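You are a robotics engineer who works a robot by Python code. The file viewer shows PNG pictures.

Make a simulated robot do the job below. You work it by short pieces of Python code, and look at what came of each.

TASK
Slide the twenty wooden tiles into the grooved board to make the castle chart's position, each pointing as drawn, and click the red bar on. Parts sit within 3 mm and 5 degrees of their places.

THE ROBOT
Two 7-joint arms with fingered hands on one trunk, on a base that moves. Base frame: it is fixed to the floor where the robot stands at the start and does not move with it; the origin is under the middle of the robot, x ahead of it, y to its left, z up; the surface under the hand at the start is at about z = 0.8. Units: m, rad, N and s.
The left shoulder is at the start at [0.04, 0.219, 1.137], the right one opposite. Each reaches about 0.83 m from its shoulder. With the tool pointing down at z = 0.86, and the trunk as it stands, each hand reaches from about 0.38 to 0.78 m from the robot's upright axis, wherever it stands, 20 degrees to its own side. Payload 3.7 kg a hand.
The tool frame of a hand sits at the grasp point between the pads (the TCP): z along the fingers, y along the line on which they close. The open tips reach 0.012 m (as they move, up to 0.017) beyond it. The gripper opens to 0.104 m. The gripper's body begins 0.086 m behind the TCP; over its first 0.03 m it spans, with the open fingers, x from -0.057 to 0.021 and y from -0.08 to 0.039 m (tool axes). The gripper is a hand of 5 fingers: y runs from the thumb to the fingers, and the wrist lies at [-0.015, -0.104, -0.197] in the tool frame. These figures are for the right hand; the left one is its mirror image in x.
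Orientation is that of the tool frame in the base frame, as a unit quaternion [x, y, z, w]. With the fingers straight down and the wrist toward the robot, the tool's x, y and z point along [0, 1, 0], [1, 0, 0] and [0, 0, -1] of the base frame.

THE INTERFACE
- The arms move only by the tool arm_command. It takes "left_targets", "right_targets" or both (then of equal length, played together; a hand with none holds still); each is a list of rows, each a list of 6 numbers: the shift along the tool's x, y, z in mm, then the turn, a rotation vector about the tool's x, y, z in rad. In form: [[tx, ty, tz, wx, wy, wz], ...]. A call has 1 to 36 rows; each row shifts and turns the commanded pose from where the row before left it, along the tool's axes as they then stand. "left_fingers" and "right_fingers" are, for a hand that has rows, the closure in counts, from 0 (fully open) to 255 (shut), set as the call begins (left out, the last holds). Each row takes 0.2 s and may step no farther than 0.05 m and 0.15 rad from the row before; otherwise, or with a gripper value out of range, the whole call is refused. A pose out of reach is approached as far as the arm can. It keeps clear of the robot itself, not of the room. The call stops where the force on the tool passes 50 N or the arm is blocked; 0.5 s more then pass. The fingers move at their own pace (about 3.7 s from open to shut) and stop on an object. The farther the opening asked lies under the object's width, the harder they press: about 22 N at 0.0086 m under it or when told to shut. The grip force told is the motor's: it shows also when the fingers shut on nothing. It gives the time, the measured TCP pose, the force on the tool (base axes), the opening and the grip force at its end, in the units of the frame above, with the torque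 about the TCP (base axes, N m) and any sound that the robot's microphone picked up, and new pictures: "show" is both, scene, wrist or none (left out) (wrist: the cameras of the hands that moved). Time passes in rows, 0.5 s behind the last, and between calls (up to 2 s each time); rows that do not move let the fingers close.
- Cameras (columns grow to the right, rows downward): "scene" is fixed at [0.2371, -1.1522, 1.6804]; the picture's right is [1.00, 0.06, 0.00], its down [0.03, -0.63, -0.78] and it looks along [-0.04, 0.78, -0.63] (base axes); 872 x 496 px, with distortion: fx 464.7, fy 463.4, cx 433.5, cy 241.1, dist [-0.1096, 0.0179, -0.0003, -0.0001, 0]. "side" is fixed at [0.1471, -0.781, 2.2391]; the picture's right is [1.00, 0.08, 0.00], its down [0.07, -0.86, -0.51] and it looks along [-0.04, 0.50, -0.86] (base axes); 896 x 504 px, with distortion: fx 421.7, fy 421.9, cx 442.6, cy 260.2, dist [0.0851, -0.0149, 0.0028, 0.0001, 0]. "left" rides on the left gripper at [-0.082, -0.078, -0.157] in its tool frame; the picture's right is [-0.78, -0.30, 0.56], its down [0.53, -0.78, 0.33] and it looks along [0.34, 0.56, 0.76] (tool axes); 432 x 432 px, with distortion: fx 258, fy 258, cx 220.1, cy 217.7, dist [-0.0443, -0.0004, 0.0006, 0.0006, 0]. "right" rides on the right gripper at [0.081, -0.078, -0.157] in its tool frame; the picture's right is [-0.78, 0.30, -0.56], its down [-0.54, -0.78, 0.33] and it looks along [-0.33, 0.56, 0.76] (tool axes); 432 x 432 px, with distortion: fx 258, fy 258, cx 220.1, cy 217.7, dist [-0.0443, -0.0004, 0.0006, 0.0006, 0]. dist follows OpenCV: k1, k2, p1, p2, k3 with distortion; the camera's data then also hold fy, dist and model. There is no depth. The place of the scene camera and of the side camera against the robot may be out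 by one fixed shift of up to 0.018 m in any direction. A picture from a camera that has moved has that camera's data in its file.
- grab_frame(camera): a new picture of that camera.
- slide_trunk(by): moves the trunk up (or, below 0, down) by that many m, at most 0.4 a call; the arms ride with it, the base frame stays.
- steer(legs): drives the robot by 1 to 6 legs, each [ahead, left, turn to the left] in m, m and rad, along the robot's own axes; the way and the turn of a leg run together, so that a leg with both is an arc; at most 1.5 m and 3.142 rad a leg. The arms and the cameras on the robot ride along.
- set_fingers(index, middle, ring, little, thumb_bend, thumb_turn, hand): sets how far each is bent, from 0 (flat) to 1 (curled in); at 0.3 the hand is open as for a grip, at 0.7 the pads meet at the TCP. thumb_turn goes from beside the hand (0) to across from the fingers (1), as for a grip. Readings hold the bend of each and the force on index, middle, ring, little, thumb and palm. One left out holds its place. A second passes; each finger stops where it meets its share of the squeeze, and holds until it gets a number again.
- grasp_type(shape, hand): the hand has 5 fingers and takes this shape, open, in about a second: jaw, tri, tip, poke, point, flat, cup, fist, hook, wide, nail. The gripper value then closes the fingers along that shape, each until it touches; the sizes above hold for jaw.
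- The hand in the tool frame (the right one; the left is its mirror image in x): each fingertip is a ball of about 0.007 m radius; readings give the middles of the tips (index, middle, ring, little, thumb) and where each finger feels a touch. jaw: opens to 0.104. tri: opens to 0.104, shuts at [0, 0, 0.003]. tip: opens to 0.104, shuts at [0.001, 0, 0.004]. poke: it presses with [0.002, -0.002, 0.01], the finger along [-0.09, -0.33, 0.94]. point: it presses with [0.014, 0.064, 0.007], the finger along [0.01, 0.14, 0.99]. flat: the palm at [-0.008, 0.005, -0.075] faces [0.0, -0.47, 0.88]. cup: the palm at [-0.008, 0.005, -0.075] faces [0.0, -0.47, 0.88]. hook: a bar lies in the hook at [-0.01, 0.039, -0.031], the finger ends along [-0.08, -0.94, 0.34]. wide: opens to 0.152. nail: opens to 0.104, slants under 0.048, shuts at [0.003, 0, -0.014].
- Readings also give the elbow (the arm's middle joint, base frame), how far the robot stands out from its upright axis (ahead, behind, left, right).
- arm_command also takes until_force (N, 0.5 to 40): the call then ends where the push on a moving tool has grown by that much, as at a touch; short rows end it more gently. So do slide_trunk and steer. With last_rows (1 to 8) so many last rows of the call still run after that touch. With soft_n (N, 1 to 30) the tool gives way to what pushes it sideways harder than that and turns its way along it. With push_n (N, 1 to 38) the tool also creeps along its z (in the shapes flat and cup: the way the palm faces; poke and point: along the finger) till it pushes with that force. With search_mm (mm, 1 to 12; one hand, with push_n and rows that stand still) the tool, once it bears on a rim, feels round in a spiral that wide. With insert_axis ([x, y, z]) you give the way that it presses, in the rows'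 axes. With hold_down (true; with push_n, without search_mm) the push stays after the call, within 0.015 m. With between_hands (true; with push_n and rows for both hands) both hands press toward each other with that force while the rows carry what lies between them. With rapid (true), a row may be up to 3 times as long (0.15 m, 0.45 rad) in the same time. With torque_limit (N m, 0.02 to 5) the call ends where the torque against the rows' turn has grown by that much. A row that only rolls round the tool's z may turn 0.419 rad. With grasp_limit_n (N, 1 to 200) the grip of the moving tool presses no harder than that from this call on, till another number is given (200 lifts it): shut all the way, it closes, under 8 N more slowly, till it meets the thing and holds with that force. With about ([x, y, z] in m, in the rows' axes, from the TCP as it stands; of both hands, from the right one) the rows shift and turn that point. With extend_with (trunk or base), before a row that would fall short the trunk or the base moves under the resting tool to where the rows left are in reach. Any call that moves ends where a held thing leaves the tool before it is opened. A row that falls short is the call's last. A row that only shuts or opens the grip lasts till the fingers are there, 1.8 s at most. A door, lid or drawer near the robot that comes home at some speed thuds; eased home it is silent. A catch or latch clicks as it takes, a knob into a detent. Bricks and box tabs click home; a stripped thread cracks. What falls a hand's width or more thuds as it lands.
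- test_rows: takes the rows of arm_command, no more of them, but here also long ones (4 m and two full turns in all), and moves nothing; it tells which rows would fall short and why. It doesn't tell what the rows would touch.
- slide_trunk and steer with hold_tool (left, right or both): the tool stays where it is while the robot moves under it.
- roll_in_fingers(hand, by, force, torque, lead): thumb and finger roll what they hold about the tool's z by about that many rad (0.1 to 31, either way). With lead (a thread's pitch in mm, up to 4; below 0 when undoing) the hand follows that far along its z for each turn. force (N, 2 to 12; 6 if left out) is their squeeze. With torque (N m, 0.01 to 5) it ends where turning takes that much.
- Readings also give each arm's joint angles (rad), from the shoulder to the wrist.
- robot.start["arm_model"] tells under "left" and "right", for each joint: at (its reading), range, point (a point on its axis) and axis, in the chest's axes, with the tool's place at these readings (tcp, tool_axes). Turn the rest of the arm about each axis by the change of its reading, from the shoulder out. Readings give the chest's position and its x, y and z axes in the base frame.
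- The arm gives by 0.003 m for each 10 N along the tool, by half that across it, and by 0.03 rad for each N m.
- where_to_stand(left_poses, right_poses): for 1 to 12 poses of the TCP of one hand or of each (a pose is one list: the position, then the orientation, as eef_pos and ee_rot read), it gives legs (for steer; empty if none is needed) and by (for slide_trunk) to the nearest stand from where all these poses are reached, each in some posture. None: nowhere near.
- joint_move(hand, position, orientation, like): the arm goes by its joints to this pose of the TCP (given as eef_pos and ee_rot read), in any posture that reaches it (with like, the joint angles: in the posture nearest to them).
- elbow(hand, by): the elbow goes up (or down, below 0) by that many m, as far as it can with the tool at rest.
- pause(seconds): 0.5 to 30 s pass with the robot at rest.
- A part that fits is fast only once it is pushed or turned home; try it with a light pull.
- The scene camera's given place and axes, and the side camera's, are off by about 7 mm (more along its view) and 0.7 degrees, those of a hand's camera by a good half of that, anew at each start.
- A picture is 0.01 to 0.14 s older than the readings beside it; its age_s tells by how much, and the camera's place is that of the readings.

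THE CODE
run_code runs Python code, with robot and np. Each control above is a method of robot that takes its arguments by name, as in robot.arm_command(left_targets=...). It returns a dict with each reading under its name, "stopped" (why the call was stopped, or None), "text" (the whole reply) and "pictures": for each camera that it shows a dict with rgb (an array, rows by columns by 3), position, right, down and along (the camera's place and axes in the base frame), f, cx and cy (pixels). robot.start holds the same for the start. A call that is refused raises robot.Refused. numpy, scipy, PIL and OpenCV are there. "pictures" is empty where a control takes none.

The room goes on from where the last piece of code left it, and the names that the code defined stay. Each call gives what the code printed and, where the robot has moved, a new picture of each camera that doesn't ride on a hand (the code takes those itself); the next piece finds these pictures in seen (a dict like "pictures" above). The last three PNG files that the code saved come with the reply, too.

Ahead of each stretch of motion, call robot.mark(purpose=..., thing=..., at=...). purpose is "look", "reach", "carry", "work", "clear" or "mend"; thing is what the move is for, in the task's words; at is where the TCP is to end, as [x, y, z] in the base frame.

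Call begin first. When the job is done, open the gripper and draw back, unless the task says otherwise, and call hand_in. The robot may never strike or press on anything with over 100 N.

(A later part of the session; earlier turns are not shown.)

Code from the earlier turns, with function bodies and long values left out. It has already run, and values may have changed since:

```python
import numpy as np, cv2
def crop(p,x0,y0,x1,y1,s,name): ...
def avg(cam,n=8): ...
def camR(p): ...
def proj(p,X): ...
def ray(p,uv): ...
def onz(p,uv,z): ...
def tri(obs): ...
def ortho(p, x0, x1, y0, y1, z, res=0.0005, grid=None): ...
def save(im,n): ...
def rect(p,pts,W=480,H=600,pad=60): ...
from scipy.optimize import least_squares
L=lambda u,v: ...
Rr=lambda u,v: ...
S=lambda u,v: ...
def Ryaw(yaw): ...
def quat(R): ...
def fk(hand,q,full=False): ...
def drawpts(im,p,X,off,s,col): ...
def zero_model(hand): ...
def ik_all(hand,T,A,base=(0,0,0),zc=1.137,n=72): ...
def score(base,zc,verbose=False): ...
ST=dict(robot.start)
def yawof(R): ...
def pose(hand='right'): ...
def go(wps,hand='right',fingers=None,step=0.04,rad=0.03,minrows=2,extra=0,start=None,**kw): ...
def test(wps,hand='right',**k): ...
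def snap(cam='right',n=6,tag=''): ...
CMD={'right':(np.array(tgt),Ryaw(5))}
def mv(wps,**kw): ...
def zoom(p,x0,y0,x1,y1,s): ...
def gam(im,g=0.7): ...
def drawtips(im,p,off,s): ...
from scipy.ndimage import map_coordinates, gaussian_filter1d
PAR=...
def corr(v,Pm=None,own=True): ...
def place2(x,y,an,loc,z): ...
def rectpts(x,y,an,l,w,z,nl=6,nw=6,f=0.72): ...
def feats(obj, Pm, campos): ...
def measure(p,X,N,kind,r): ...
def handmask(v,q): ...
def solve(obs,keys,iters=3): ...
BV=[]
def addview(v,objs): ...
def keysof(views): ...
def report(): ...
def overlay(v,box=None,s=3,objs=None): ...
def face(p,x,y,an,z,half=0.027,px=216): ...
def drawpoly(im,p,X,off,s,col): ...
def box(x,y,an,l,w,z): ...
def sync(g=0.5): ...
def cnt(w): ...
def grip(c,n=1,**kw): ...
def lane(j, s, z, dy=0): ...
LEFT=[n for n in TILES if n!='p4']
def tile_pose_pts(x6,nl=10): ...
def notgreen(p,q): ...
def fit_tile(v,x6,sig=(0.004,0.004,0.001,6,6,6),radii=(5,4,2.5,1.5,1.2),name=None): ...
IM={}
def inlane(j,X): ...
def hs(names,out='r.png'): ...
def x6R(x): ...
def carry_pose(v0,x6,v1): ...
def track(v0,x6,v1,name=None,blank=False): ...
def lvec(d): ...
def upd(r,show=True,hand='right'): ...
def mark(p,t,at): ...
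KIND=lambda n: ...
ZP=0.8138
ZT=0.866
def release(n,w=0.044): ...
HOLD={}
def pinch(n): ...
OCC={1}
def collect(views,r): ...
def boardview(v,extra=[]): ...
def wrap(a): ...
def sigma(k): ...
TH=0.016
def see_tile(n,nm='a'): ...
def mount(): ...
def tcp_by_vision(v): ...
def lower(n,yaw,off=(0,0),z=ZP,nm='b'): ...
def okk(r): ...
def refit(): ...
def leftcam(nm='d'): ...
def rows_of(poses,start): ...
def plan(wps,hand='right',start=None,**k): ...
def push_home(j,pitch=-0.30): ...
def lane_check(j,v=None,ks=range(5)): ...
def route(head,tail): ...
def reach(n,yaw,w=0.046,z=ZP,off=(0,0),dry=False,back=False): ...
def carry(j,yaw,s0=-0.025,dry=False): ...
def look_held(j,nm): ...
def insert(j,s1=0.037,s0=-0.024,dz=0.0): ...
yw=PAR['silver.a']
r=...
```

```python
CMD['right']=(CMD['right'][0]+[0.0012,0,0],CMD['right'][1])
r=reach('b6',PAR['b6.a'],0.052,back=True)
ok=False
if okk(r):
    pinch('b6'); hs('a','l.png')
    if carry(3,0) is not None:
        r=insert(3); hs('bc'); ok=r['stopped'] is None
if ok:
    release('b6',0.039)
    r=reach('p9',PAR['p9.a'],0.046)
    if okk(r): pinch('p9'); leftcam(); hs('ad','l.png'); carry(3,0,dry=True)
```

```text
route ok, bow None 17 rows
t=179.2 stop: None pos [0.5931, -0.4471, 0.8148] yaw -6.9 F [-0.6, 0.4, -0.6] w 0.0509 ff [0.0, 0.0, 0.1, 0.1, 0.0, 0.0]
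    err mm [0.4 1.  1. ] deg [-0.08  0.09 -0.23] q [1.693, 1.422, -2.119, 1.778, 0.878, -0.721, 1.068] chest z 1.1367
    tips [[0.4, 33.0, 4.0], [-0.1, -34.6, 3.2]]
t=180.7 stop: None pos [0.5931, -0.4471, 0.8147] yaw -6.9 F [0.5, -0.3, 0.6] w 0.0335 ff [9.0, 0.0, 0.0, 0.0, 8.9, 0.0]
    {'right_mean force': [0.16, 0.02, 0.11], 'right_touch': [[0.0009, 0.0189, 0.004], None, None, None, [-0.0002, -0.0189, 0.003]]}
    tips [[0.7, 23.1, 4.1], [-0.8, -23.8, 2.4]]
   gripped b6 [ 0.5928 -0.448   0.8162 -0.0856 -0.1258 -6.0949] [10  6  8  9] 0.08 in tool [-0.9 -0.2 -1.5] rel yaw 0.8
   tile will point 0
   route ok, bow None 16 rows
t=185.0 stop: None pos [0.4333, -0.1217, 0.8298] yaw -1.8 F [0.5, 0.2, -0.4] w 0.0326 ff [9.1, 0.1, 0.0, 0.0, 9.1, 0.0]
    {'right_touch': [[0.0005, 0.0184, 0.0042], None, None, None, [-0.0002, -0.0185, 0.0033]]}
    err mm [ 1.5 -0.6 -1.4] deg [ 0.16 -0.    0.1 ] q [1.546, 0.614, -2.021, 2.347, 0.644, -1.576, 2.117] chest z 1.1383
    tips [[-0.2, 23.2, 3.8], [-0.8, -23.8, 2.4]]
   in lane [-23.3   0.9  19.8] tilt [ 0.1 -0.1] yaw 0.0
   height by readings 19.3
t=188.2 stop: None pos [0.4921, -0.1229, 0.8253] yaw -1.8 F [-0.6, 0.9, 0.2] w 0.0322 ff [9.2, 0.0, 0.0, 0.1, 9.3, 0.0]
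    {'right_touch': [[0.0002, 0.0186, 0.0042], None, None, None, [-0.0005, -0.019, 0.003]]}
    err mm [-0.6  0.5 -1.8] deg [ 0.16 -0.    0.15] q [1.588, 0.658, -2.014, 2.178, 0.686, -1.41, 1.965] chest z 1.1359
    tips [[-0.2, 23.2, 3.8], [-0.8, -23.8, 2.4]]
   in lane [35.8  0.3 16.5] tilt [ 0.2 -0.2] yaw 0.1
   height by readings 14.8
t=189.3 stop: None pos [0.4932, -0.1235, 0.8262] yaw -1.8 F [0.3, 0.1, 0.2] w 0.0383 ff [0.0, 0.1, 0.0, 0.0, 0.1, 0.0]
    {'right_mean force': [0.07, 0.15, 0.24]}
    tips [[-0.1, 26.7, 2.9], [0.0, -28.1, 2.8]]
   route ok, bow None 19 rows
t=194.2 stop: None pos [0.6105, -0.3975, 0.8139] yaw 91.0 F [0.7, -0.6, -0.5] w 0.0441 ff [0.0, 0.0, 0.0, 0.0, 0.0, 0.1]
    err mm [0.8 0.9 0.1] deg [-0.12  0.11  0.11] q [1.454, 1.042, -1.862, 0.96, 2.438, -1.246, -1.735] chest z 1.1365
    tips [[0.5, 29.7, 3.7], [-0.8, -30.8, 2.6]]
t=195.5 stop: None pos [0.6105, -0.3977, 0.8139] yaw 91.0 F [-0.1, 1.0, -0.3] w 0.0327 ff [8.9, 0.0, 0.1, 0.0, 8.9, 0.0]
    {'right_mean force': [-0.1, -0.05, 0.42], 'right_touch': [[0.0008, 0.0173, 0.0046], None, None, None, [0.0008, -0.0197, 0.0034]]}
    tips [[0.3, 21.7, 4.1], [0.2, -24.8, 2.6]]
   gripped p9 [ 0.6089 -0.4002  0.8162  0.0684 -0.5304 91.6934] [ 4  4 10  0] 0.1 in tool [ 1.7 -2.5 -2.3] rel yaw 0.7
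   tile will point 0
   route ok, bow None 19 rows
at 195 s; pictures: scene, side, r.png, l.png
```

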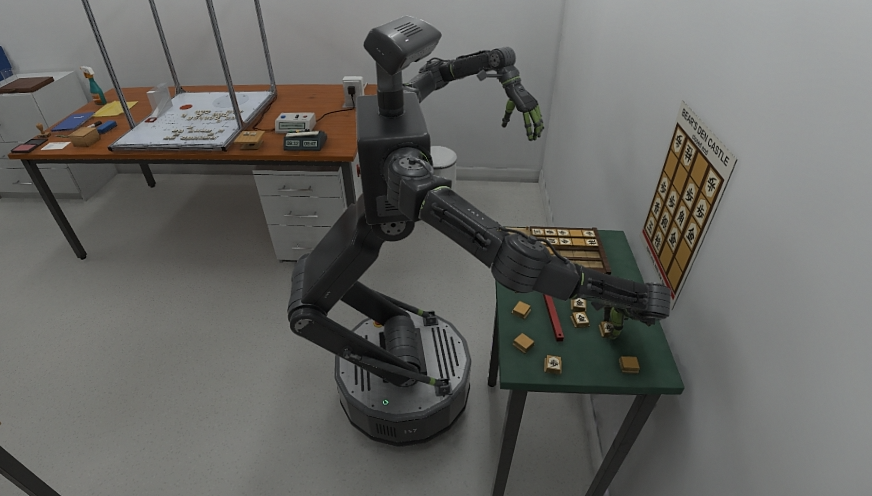

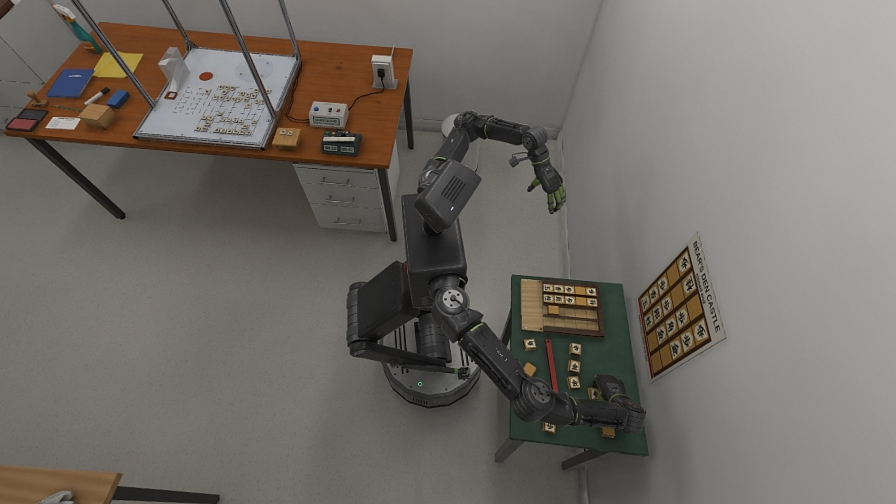

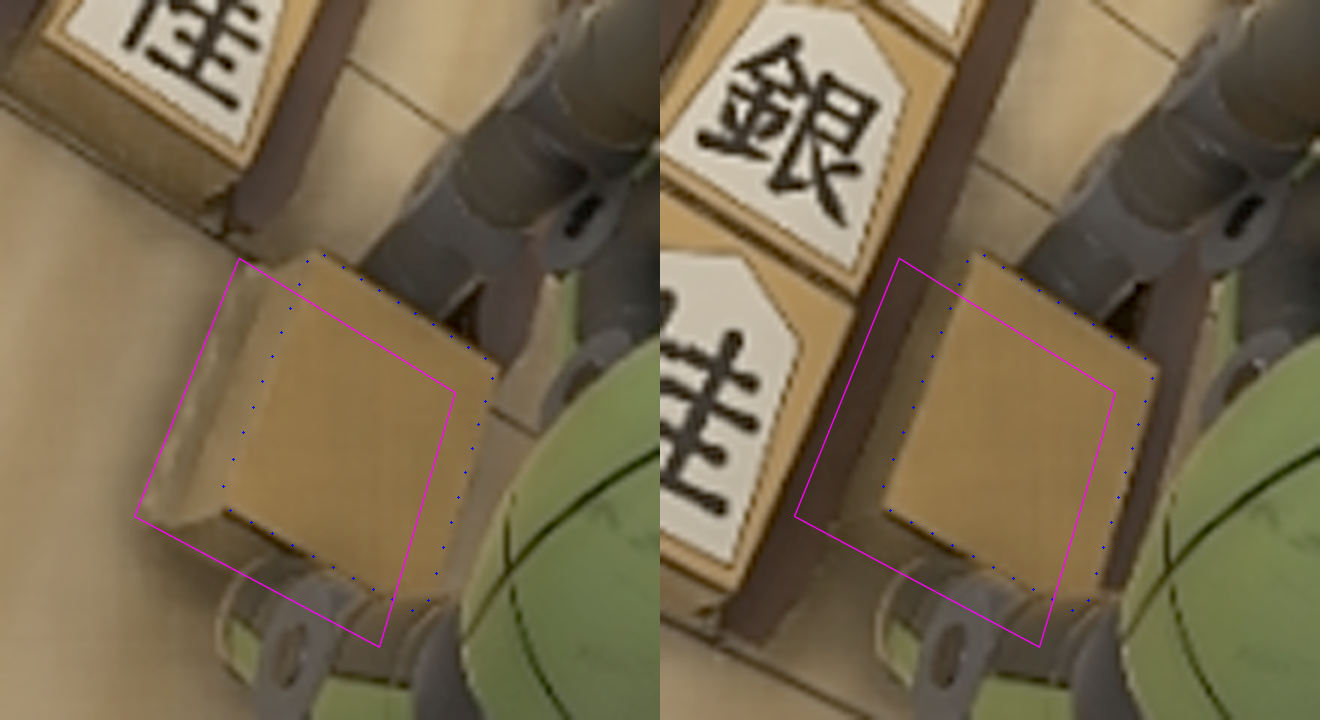

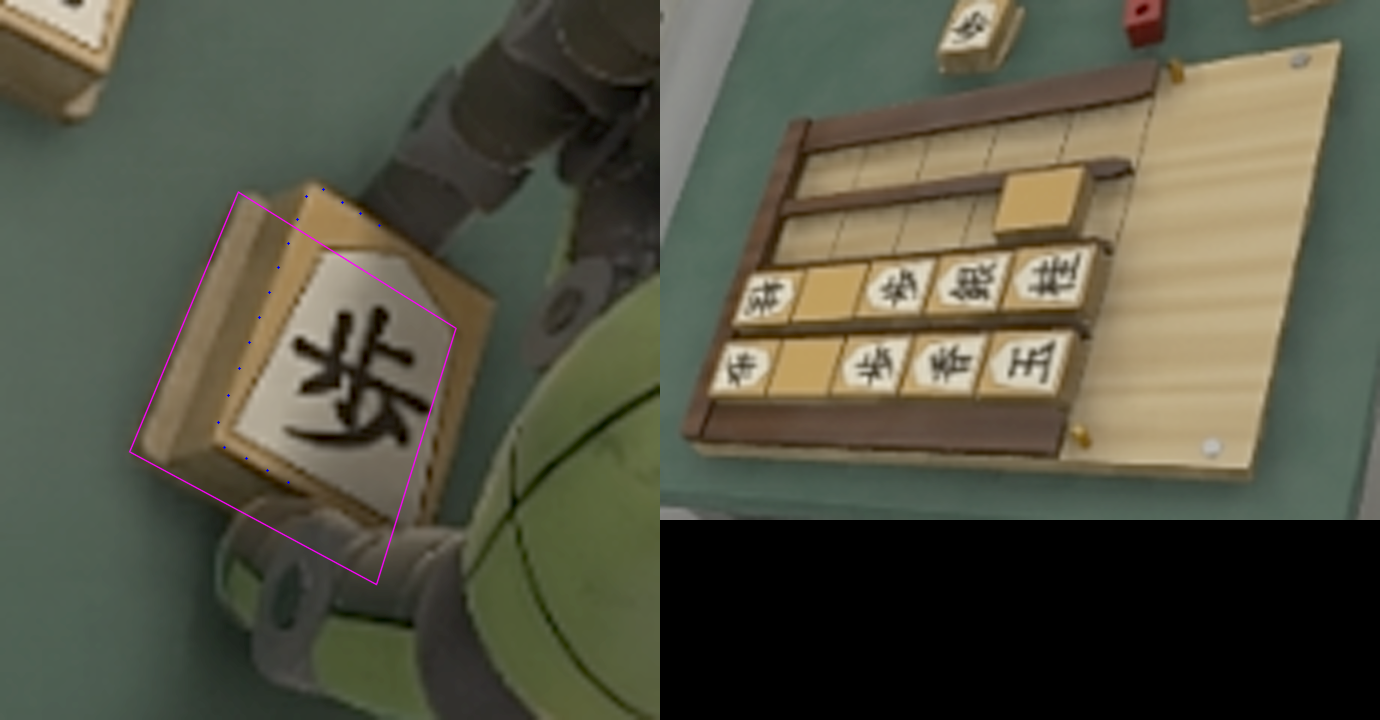

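```python
def track(v0,x6,v1,name=None,blank=False):
    p0,p1=corr(v0),corr(v1); x0=carry_pose(v0,x6,v1); sig=np.array([0.002,0.002,0.0003,2,2,4])
    A,B=np.meshgrid(np.linspace(-1,1,46)*(PAR['l']/2-0.0008),np.linspace(-1,1,40)*(PAR['w']/2-0.0008)); G=np.c_[A.ravel(),B.ravel(),0*A.ravel()]
    X0=G@x6R(x6).T+x6[:3]; u0=proj(p0,X0); ty=((X0-x6[:3])@v0['R'])[:,1]; ok=notgreen(p0,u0)&(ty>ty.min()+0.005); G=G[ok]; u0=u0[ok]; z=np.zeros(6)
    def ch(v,bl):
        im=np.log(v['rgb'][...,2].astype(np.float32)+25); return (cv2.GaussianBlur(im,(0,0),bl)*100).astype(float)
    gx,gy=G[:,0]*50,G[:,1]*50
    for bl in (2,1,0.6):
        I1=ch(v1,bl); t=map_coordinates(ch(v0,bl),u0[:,::-1].T,order=1); Am=np.c_[t,t*gx,t*gy,t*0+1,gx,gy,gx*gx,gx*gy,gy*gy]; Pi=np.linalg.pinv(Am)
        def f(z):
            x=x0+z*sig; s=map_coordinates(I1,proj(p1,G@x6R(x).T+x[:3])[:,::-1].T,order=1); s=s/s.std()*t.std()
            return np.r_[(s-Am@(Pi@s))/15,z]
        s=least_squares(f,z,loss='soft_l1'); z=s.x
    x=x0+z*sig
    c=proj(p1,x[:3]).astype(int); bx=(max(c[0]-60,0),max(c[1]-70,0),c[0]+50,c[1]+50); im=gam(zoom(v1,*bx,6),0.65)
    drawpts(im,p1,tile_pose_pts(x)[0],bx[:2],6,(0,0,255)); IM[name]=im
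    print('   slip since grip mm/deg',np.round((x-x0)*[1e3,1e3,1e3,1,1,1],1),'rms %.1f'%(15*np.sqrt(np.mean(s.fun[:-6]**2))))
    return x,x0
if carry(3,0) is not None and abs(HOLD['dir'])<5:
    r=insert(3); hs('bc')
def testlong(wps):
    poses=[]; p,R=CMD['right']; y=yawof(R)
    for pn,yn in wps:
        k=int(np.ceil(max(abs(yn-y)/45,1)))
        for i in range(1,k+1): poses.append((p+(np.array(pn)-p)*i/k,Ryaw(y+(yn-y)*i/k)))
        p,y=np.array(pn),yn
    print(len(poses),robot.test_rows(right_targets=rows_of(poses,CMD['right']))['text'].split('\n')[0])
p=CMD['right'][0]; bx,by=PAR['bishop.x'],PAR['bishop.y']; e=lane(3,-0.025,0.826); e2=lane(3,0.037,0.826)
for y1,y2 in [(11.5,179),(191.5,-1),(-78.5,89),(101.5,-91)]:
    print(y1,y2,end=': ')
    testlong([([p[0],p[1],ZT],-1),([bx,by,ZT],y1),([bx,by,ZP],y1),([bx,by,ZT],y1),([e[0],e[1],ZT],y2),(e,y2),(e2,y2)])
```

```text
tile will point 0
   route ok, bow None 19 rows
t=200.4 stop: None pos [0.4344, -0.1234, 0.8306] yaw -1.5 F [-0.1, -0.1, -0.2] w 0.0331 ff [9.6, 0.1, 0.0, 0.0, 9.6, 0.0]
    {'right_touch': [[-0.0003, 0.0178, 0.0042], None, None, None, [0.0009, -0.0203, 0.0042]]}
    err mm [0.4 0.4 0.2] deg [-0.32  0.    0.28] q [1.506, 0.639, -1.969, 2.351, 0.639, -1.604, 2.065] chest z 1.1364
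    tips [[0.1, 22.2, 3.6], [1.3, -25.1, 3.0]]
   slip since grip mm/deg [-0.  -0.1 -0.1 -0.5 -0.5 -1.9] rms 7.0
   in lane [-23.6   0.1  21.2] tilt [-0.7 -1.1] yaw -1.7
   height by readings 20.9
t=203.9 stop: None pos [0.4951, -0.1258, 0.8262] yaw -0.2 F [0.8, 0.4, -0.8] w 0.0324 ff [9.2, 0.0, 0.0, 0.0, 9.3, 0.0]
    {'right_touch': [[0.0003, 0.0182, 0.0045], None, None, None, [-0.0004, -0.0192, 0.0032]]}
    err mm [ 0.4 -0.9  0.6] deg [-0.08  0.24 -0.13] q [1.546, 0.691, -1.963, 2.175, 0.668, -1.408, 1.892] chest z 1.1359
    tips [[0.1, 22.2, 3.6], [0.0, -25.5, 3.2]]
   slip since grip mm/deg [ 0.3 -0.2 -0.3  0.3  0.2 -1.2] rms 7.2
   in lane [37.9 -0.6 16.8] tilt [ 0.4 -0.3] yaw 0.3
   height by readings 16.5
11.5 179: 10 right hand would fall short: row 2, 3, 4, 5 (row 2: joint 4 at its end (1 is at the shoulder); short by 0.056 m and 0.07 rad; another posture of the arm reaches the last pose; with extend_with the robot looks for a place from which the rows are in reach)
191.5 -1: 15 every row is in reach
-78.5 89: 11 right hand would fall short: row 3, 4, 5, 7, 8 (row 3: joint 6, 7 at its end (1 is at the shoulder); short by 0.014 m and 0.122 rad; another posture of the arm reaches the last pose; with extend_with the robot looks for a place from which the rows are in reach)
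101.5 -91: 13 right hand would fall short: row 8, 9, 10, 11, 12, 13 (row 8: joint 4 at its end (1 is at the shoulder); short by 0.009 m and 0.244 rad; another posture of the arm reaches the last pose; with extend_with the robot looks for a place from which the rows are in reach)
at 204 s; pictures: scene, side, r.png
```

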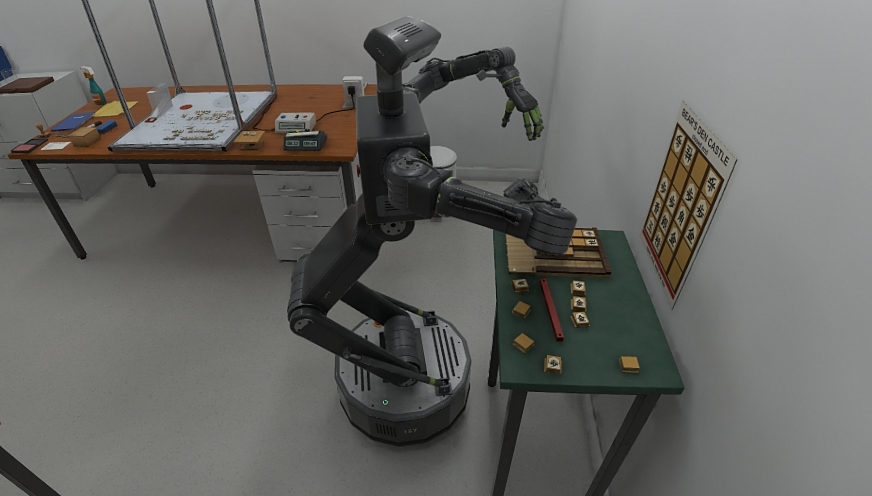

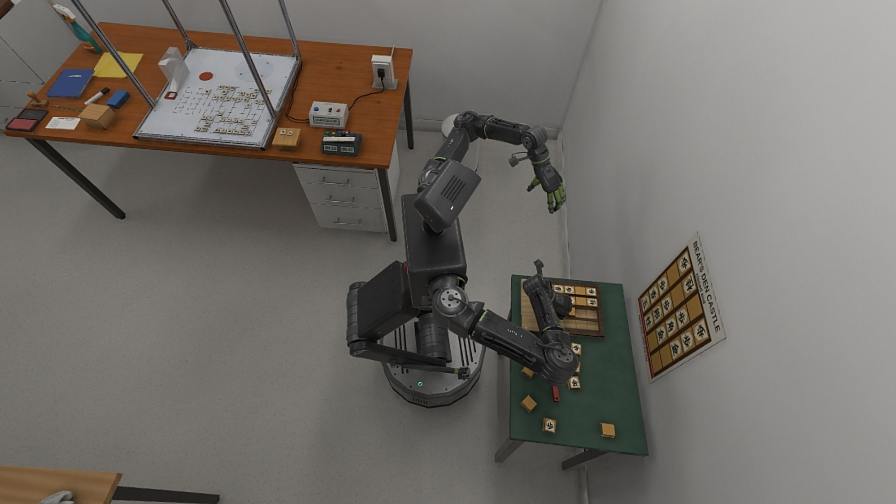

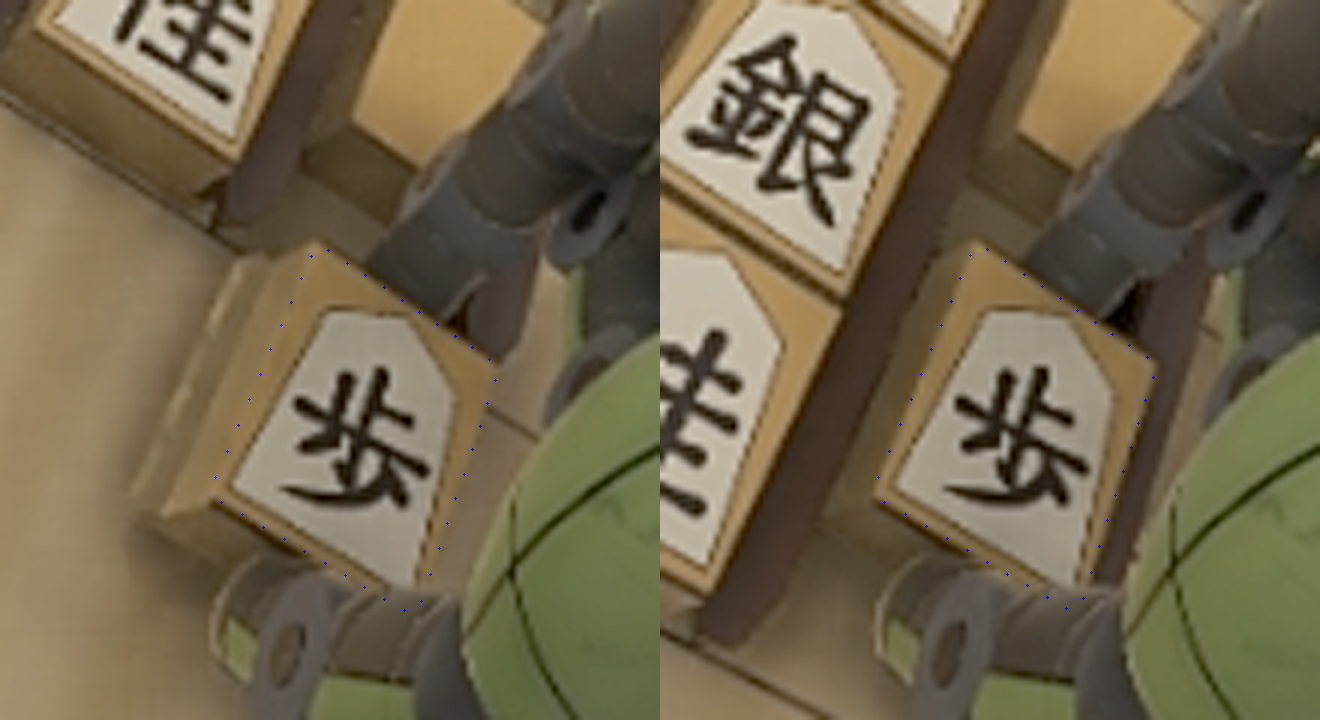

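```python
release('p9',0.039)
r=reach('bishop',PAR['bishop.a'],0.05)
if okk(r): pinch('bishop'); leftcam(); hs('ad','l.png'); carry(3,0,dry=True)
```

```text
t=205.0 stop: None pos [0.4952, -0.1262, 0.8258] yaw -0.2 F [0.4, 0.2, -0.3] w 0.0391 ff [0.2, 0.0, 0.1, 0.0, 0.1, 0.0]
    {'right_mean force': [-0.11, 0.41, 0.29]}
    tips [[-0.4, 26.4, 4.4], [0.1, -27.7, 3.4]]
   route ok, bow None 31 rows
t=211.7 stop: None pos [0.4062, -0.252, 0.8117] yaw -168.8 F [0.6, -0.4, 0.6] w 0.0499 ff [0.1, 0.1, 0.1, 0.0, 0.0, 0.0]
    err mm [-0.2 -0.1 -2.1] deg [-0.16 -0.02 -0.27] q [1.566, 0.848, -1.986, 1.827, 1.988, -1.553, -2.251] chest z 1.1364
    tips [[-0.6, 32.3, 3.6], [0.1, -33.4, 3.5]]
t=213.2 stop: None pos [0.4062, -0.2519, 0.8118] yaw -168.8 F [-0.1, 0.8, 0.1] w 0.034 ff [8.9, 0.1, 0.0, 0.0, 8.8, 0.0]
    {'right_mean force': [0.12, -0.11, 0.19], 'right_touch': [[0.0002, 0.0182, 0.0041], None, None, None, [0.0003, -0.0204, 0.0031]]}
    tips [[0.3, 22.6, 3.7], [-0.2, -25.1, 3.9]]
   gripped bishop [  0.4068  -0.2515   0.8163  -0.1689  -0.6453 191.5178] [ 4  8 10  2] 0.1 in tool [-0.3 -0.6 -4.5] rel yaw 360.3
   tile will point 0
   route ok, bow None 32 rows
at 213 s; pictures: scene, side, l.png
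```

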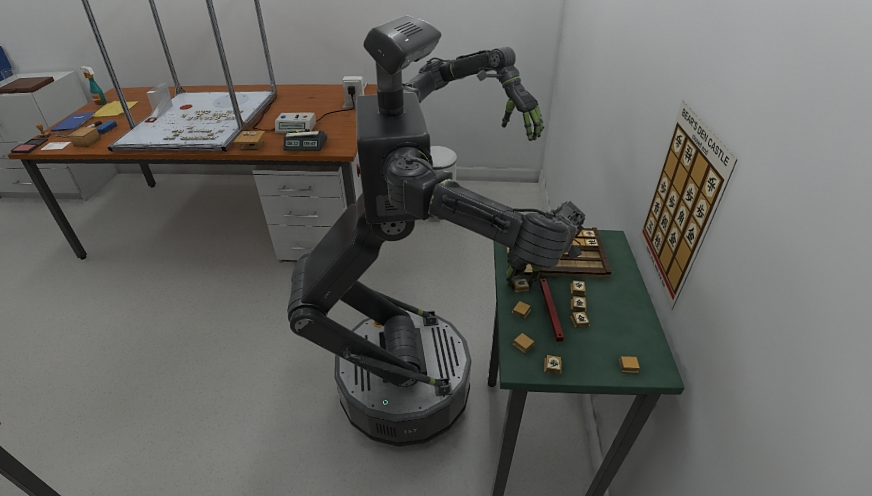

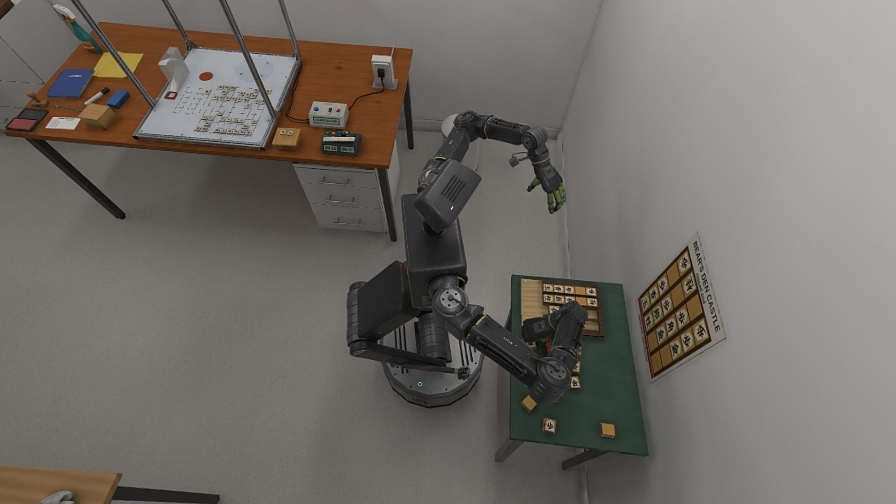

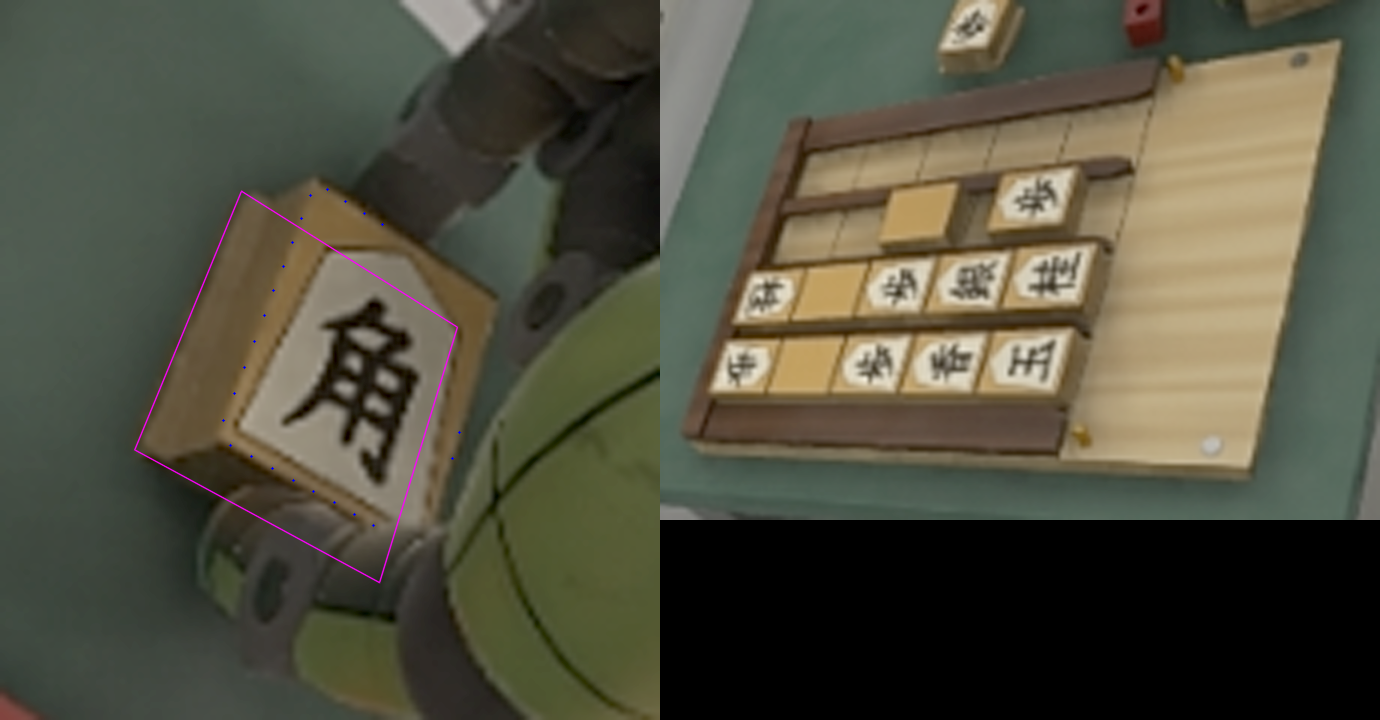

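```python
ok=False
if carry(3,0) is not None and abs(HOLD['dir'])<5:
    r=insert(3); hs('bc'); ok=r['stopped'] is None
if ok:
    release('bishop',0.038); refit()
    yw=PAR['g8.a']
    r=reach('g8',yw,0.038,z=0.842,off=(-0.0015,0.0015))
    if okk(r):
        ty=ST['right_fingertips'][0][1]; o=-(ty-0.0043-0.018-0.002); print('off',o)
        r=lower('g8',yw,off=(o,0.0015),z=0.8153)
    if okk(r): pinch('g8'); hs('ba','l.png'); carry(3,0,dry=True)
```

```text
tile will point 0
   route ok, bow None 32 rows
t=220.1 stop: None pos [0.4326, -0.1231, 0.8282] yaw -1.1 F [-0.6, 1.1, 0.4] w 0.0339 ff [8.9, 0.0, 0.1, 0.0, 8.8, 0.0]
    {'right_touch': [[0.0001, 0.0171, 0.0035], None, None, None, [0.0004, -0.0205, 0.0034]]}
    err mm [ 0.4 -1.3 -0. ] deg [-0.08 -0.08  0.27] q [1.403, 0.667, -1.871, 2.356, 0.592, -1.653, 1.998] chest z 1.1355
    tips [[0.3, 22.6, 3.7], [-0.2, -25.1, 3.9]]
   slip since grip mm/deg [ 0.1  0.  -0.1 -0.1  0.2  0.1] rms 2.3
   in lane [-25.   -1.7  19.7] tilt [-0.3 -0.4] yaw 0.3
   height by readings 20.6
t=223.4 stop: None pos [0.4951, -0.1233, 0.8243] yaw -1.6 F [-0.8, 2.4, 0.1] w 0.033 ff [9.5, 0.0, 0.0, 0.1, 9.9, 0.1]
    {'right_touch': [[0.0, 0.018, 0.0043], None, None, None, [-0.0005, -0.0201, 0.0029]]}
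    err mm [ 0.7 -1.5  0.7] deg [ 0.16 -0.16  0.05] q [1.445, 0.698, -1.861, 2.164, 0.635, -1.475, 1.861] chest z 1.1368
    tips [[0.2, 22.1, 4.1], [-0.2, -25.1, 3.9]]
   slip since grip mm/deg [-0.3  0.4 -0.   0.2  0.5  0.6] rms 4.1
   in lane [38.8 -0.4 16. ] tilt [ 0.1 -0.2] yaw 0.4
   height by readings 16.7
t=224.3 stop: None pos [0.4958, -0.1255, 0.8244] yaw -1.6 F [-0.8, -0.7, 1.6] w 0.0375 ff [1.8, 0.0, 0.0, 0.0, 0.5, 0.0]
    {'right_mean force': [-0.34, 1.41, 1.49], 'right_touch': [[0.0025, 0.025, 0.011], None, None, None, [0.0028, -0.0264, 0.0076]]}
    tips [[0.5, 23.9, 4.2], [0.2, -27.5, 2.7]]
(7314, np.float64(0.10262649302169641), np.float64(0.005468963631391851))
{'l': ((35.95), (0.04)), 'w': ((30.94), (0.04)), 'zt': ((816.0), (0.31)), 'bx': ((456.93), (0.14)), 'by': ((-100.94), (0.13)), 'ba': ((-1.06), (0.03)), 'zf': ((811.72), (0.29)), 'zr': ((819.54), (0.34)), 'tr': ((4.37), (0.25)), 'pitch': ((43.07), (0.04)), 'rw': ((4.93), (0.05)), 'cell': ((38.33), (0.04)), 'apron': ((75.02), (0.09)), 'bw': ((102.04), (0.07)), 'rx': ((477.03), (0.14)), 'ry': ((-332.96), (0.16)), 'ra': ((4.51), (0.06)), 'rl': ((204.15), (0.22)), 'rwid': ((15.89), (0.07)), 'rz': ((815.9), (0.33))}
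left [ 1.2861 -1.0566 -4.799  -9.1191  3.6761 -6.0848] [0.6201 0.5548 0.5529 1.3539 1.4599 1.1998]
right [ 0.0076  0.4222 -3.5626 -1.9063  2.9506 -1.8471] [0.2121 0.1636 0.2616 0.4405 0.4542 0.413 ]
   route ok, bow None 19 rows
t=229.0 stop: None pos [0.5442, -0.3756, 0.842] yaw 98.0 F [-0.2, 1.3, 0.0] w 0.0385 ff [0.0, 0.0, 0.0, 0.1, 0.0, 0.0]
    err mm [ 0.2 -3.7  0. ] deg [ 0.24 -0.1  -0.18] q [1.506, 1.244, -1.815, 1.381, 2.293, -1.215, -1.613] chest z 1.1397
    tips [[-0.5, 26.2, 3.7], [0.4, -27.1, 3.2]]
off -0.0019000000000000041
   seen g8 [ 0.5452 -0.3701  0.8161 -0.2697 -0.3258 98.3917] [10  7 10  9] model [ 0.5453 -0.3702 98.2081]
   tcp vision-reading [-0.1  0.5  0.3]
t=230.8 stop: None pos [0.5448, -0.3699, 0.8138] yaw 98.0 F [0.2, -1.1, 0.0] w 0.0388 ff [0.0, 0.1, 0.0, 0.0, 0.0, 0.0]
    err mm [ 0.8 -0.1 -1.4] deg [ 0.24 -0.1  -0.18] q [1.489, 1.215, -1.88, 1.356, 2.334, -1.152, -1.665] chest z 1.1402
    tips [[-0.5, 26.2, 3.7], [0.4, -27.1, 3.2]]
t=231.9 stop: None pos [0.5447, -0.37, 0.8139] yaw 98.0 F [0.3, -0.2, -0.3] w 0.0331 ff [8.7, 0.1, 0.0, 0.0, 8.7, 0.0]
    {'right_mean force': [0.02, -0.05, 0.14], 'right_touch': [[0.0012, 0.0191, 0.0042], None, None, None, [0.0001, -0.0194, 0.0022]]}
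    tips [[1.0, 24.4, 3.6], [-0.1, -24.1, 3.0]]
   gripped g8 [ 0.5451 -0.3708  0.816   0.0242 -0.1422 98.6   ] [ 3  2 10  0] 0.1 in tool [-0.3 -0.9 -2.1] rel yaw 0.6
   tile will point 0
   route ok, bow None 20 rows
at 232 s; pictures: scene, side, r.png, l.png
```

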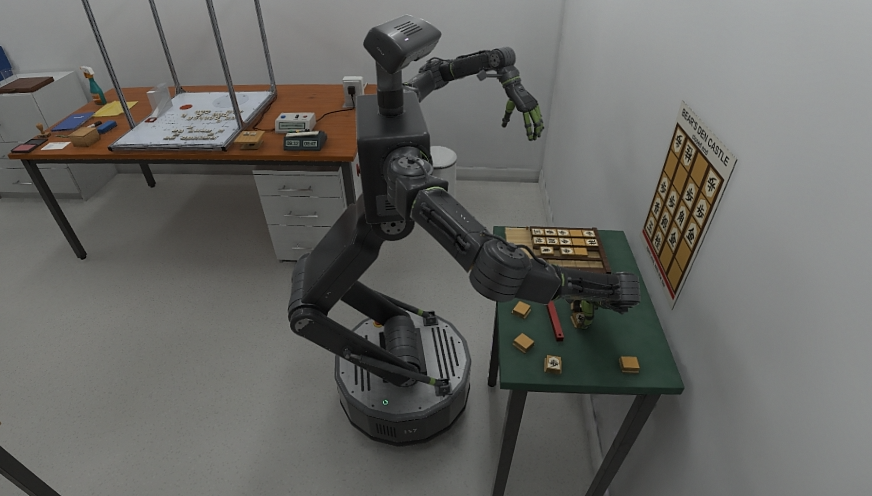

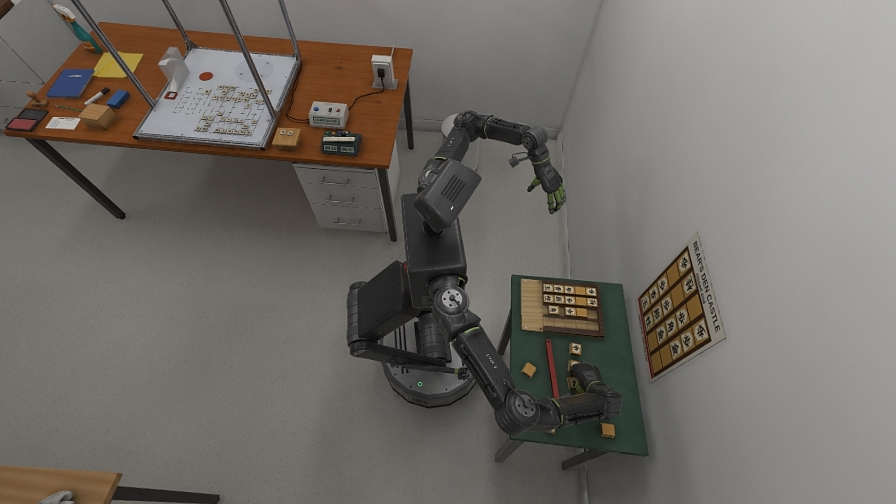

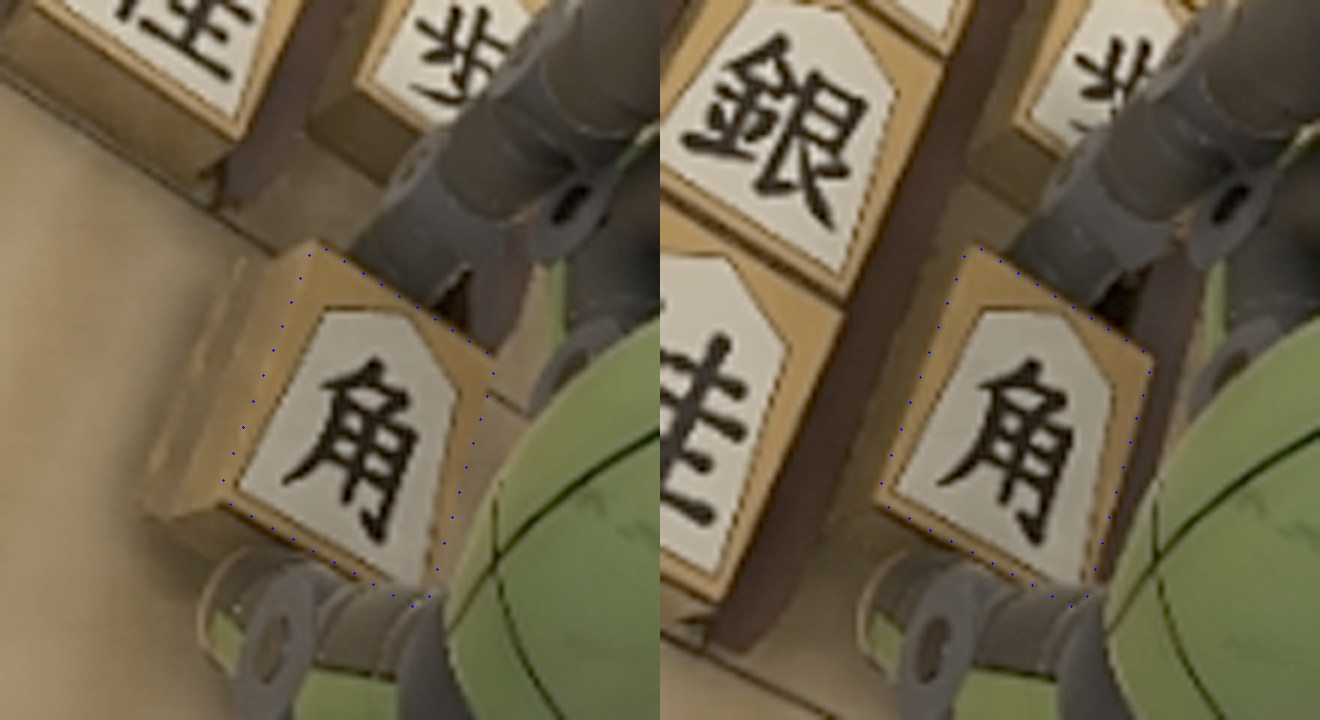

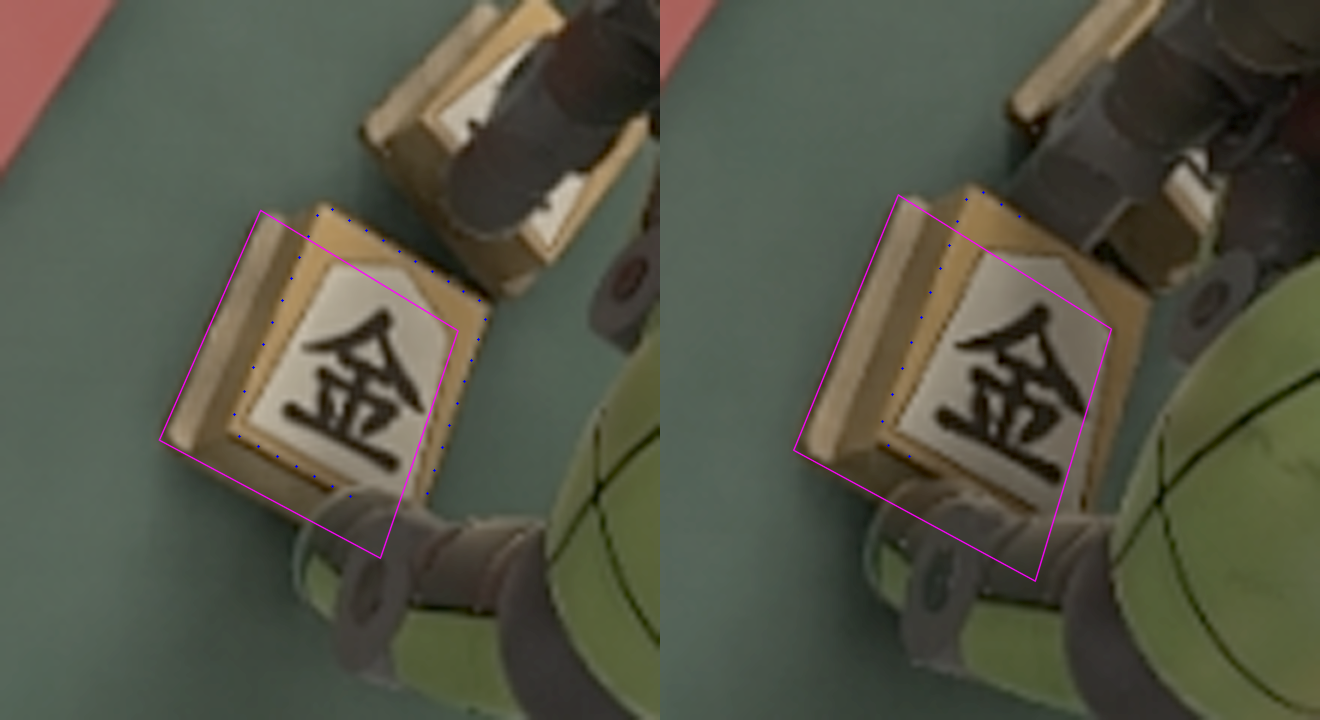

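```python
LEFT.remove('g7'); BV[-1]['objs'].remove('g7')   # may have been nudged: measure it afresh later
ok=False
if carry(3,0) is not None and abs(HOLD['dir'])<5:
    r=insert(3,s1=0.034); hs('bc'); ok=r['stopped'] is None
if ok:
    release('g8',0.038)
    r=reach('b5',PAR['b5.a'],0.052,z=0.8143)
    if okk(r): pinch('b5'); leftcam(); hs('ad','l.png'); carry(3,0,dry=True)
```

```text
tile will point 0
   route ok, bow None 20 rows
t=236.8 stop: None pos [0.4324, -0.1224, 0.83] yaw -1.2 F [-0.1, 0.9, 0.2] w 0.0331 ff [8.8, 0.0, 0.0, 0.0, 8.8, 0.0]
    {'right_touch': [[0.0008, 0.0192, 0.0039], None, None, None, [-0.0001, -0.0186, 0.003]]}
    err mm [-0.  -0.7 -0.6] deg [-0.16  0.    0.42] q [1.438, 0.661, -1.888, 2.36, 0.62, -1.646, 2.012] chest z 1.1321
    tips [[1.0, 24.4, 3.6], [-0.1, -24.1, 3.0]]
   slip since grip mm/deg [0.  0.1 0.  0.4 0.2 0.5] rms 3.8
   in lane [-23.6  -2.1  18.5] tilt [0.5 0.2] yaw 0.7
   height by readings 20.3
t=239.9 stop: None pos [0.4895, -0.1207, 0.8267] yaw -2.3 F [-2.0, 0.1, 2.5] w 0.0322 ff [9.2, 0.1, 0.0, 0.1, 10.1, 0.1]
    {'right_touch': [[0.0013, 0.0184, 0.0041], None, None, None, [0.0011, -0.0184, 0.0028]]}
    err mm [-0.6  0.3  0.8] deg [0.   0.16 0.06] q [1.456, 0.686, -1.864, 2.178, 0.651, -1.499, 1.883] chest z 1.1358
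    tips [[1.3, 23.4, 4.0], [1.7, -23.4, 3.3]]
   slip since grip mm/deg [-0.1  0.1  0.3 -0.2 -0.4 -0.4] rms 4.1
   in lane [33.5 -0.7 15.2] tilt [-0.1 -0.3] yaw -1.1
   height by readings 17.0
t=240.8 stop: None pos [0.49, -0.122, 0.8256] yaw -2.3 F [0.5, 0.0, 0.2] w 0.0375 ff [0.1, 0.1, 0.1, 0.0, 0.1, 0.0]
    {'right_mean force': [-0.48, -0.15, 1.23]}
    tips [[-0.1, 25.5, 3.5], [1.6, -26.5, 2.8]]
   route ok, bow None 17 rows
t=245.1 stop: None pos [0.6332, -0.5042, 0.8138] yaw -1.6 F [-0.2, 0.1, -0.3] w 0.052 ff [0.1, 0.0, 0.0, 0.0, 0.0, 0.1]
    err mm [-0.6 -0.5 -0.5] deg [-0.   -0.16  0.28] q [1.471, 1.386, -1.874, 1.466, 1.25, -0.569, 0.543] chest z 1.1389
    tips [[0.4, 33.3, 4.0], [0.1, -33.7, 3.5]]
t=246.8 stop: None pos [0.633, -0.5043, 0.8151] yaw -1.8 F [-0.3, 0.1, -0.3] w 0.0321 ff [9.4, 0.0, 0.0, 0.0, 9.4, 0.0]
    {'right_mean force': [0.07, -0.23, 0.02], 'right_touch': [[0.0003, 0.0177, 0.0046], None, None, None, [-0.0005, -0.0201, 0.0022]]}
    tips [[0.0, 23.4, 3.4], [0.0, -25.5, 2.8]]
   gripped b5 [ 0.6325 -0.5043  0.816  -0.1625  0.369  -2.2744] [10  6  2  9] 0.08 in tool [ 0.  -0.5 -0.9] rel yaw -0.5
   tile will point 0
   route ok, bow None 18 rows
at 247 s; pictures: scene, side, r.png, l.png
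```

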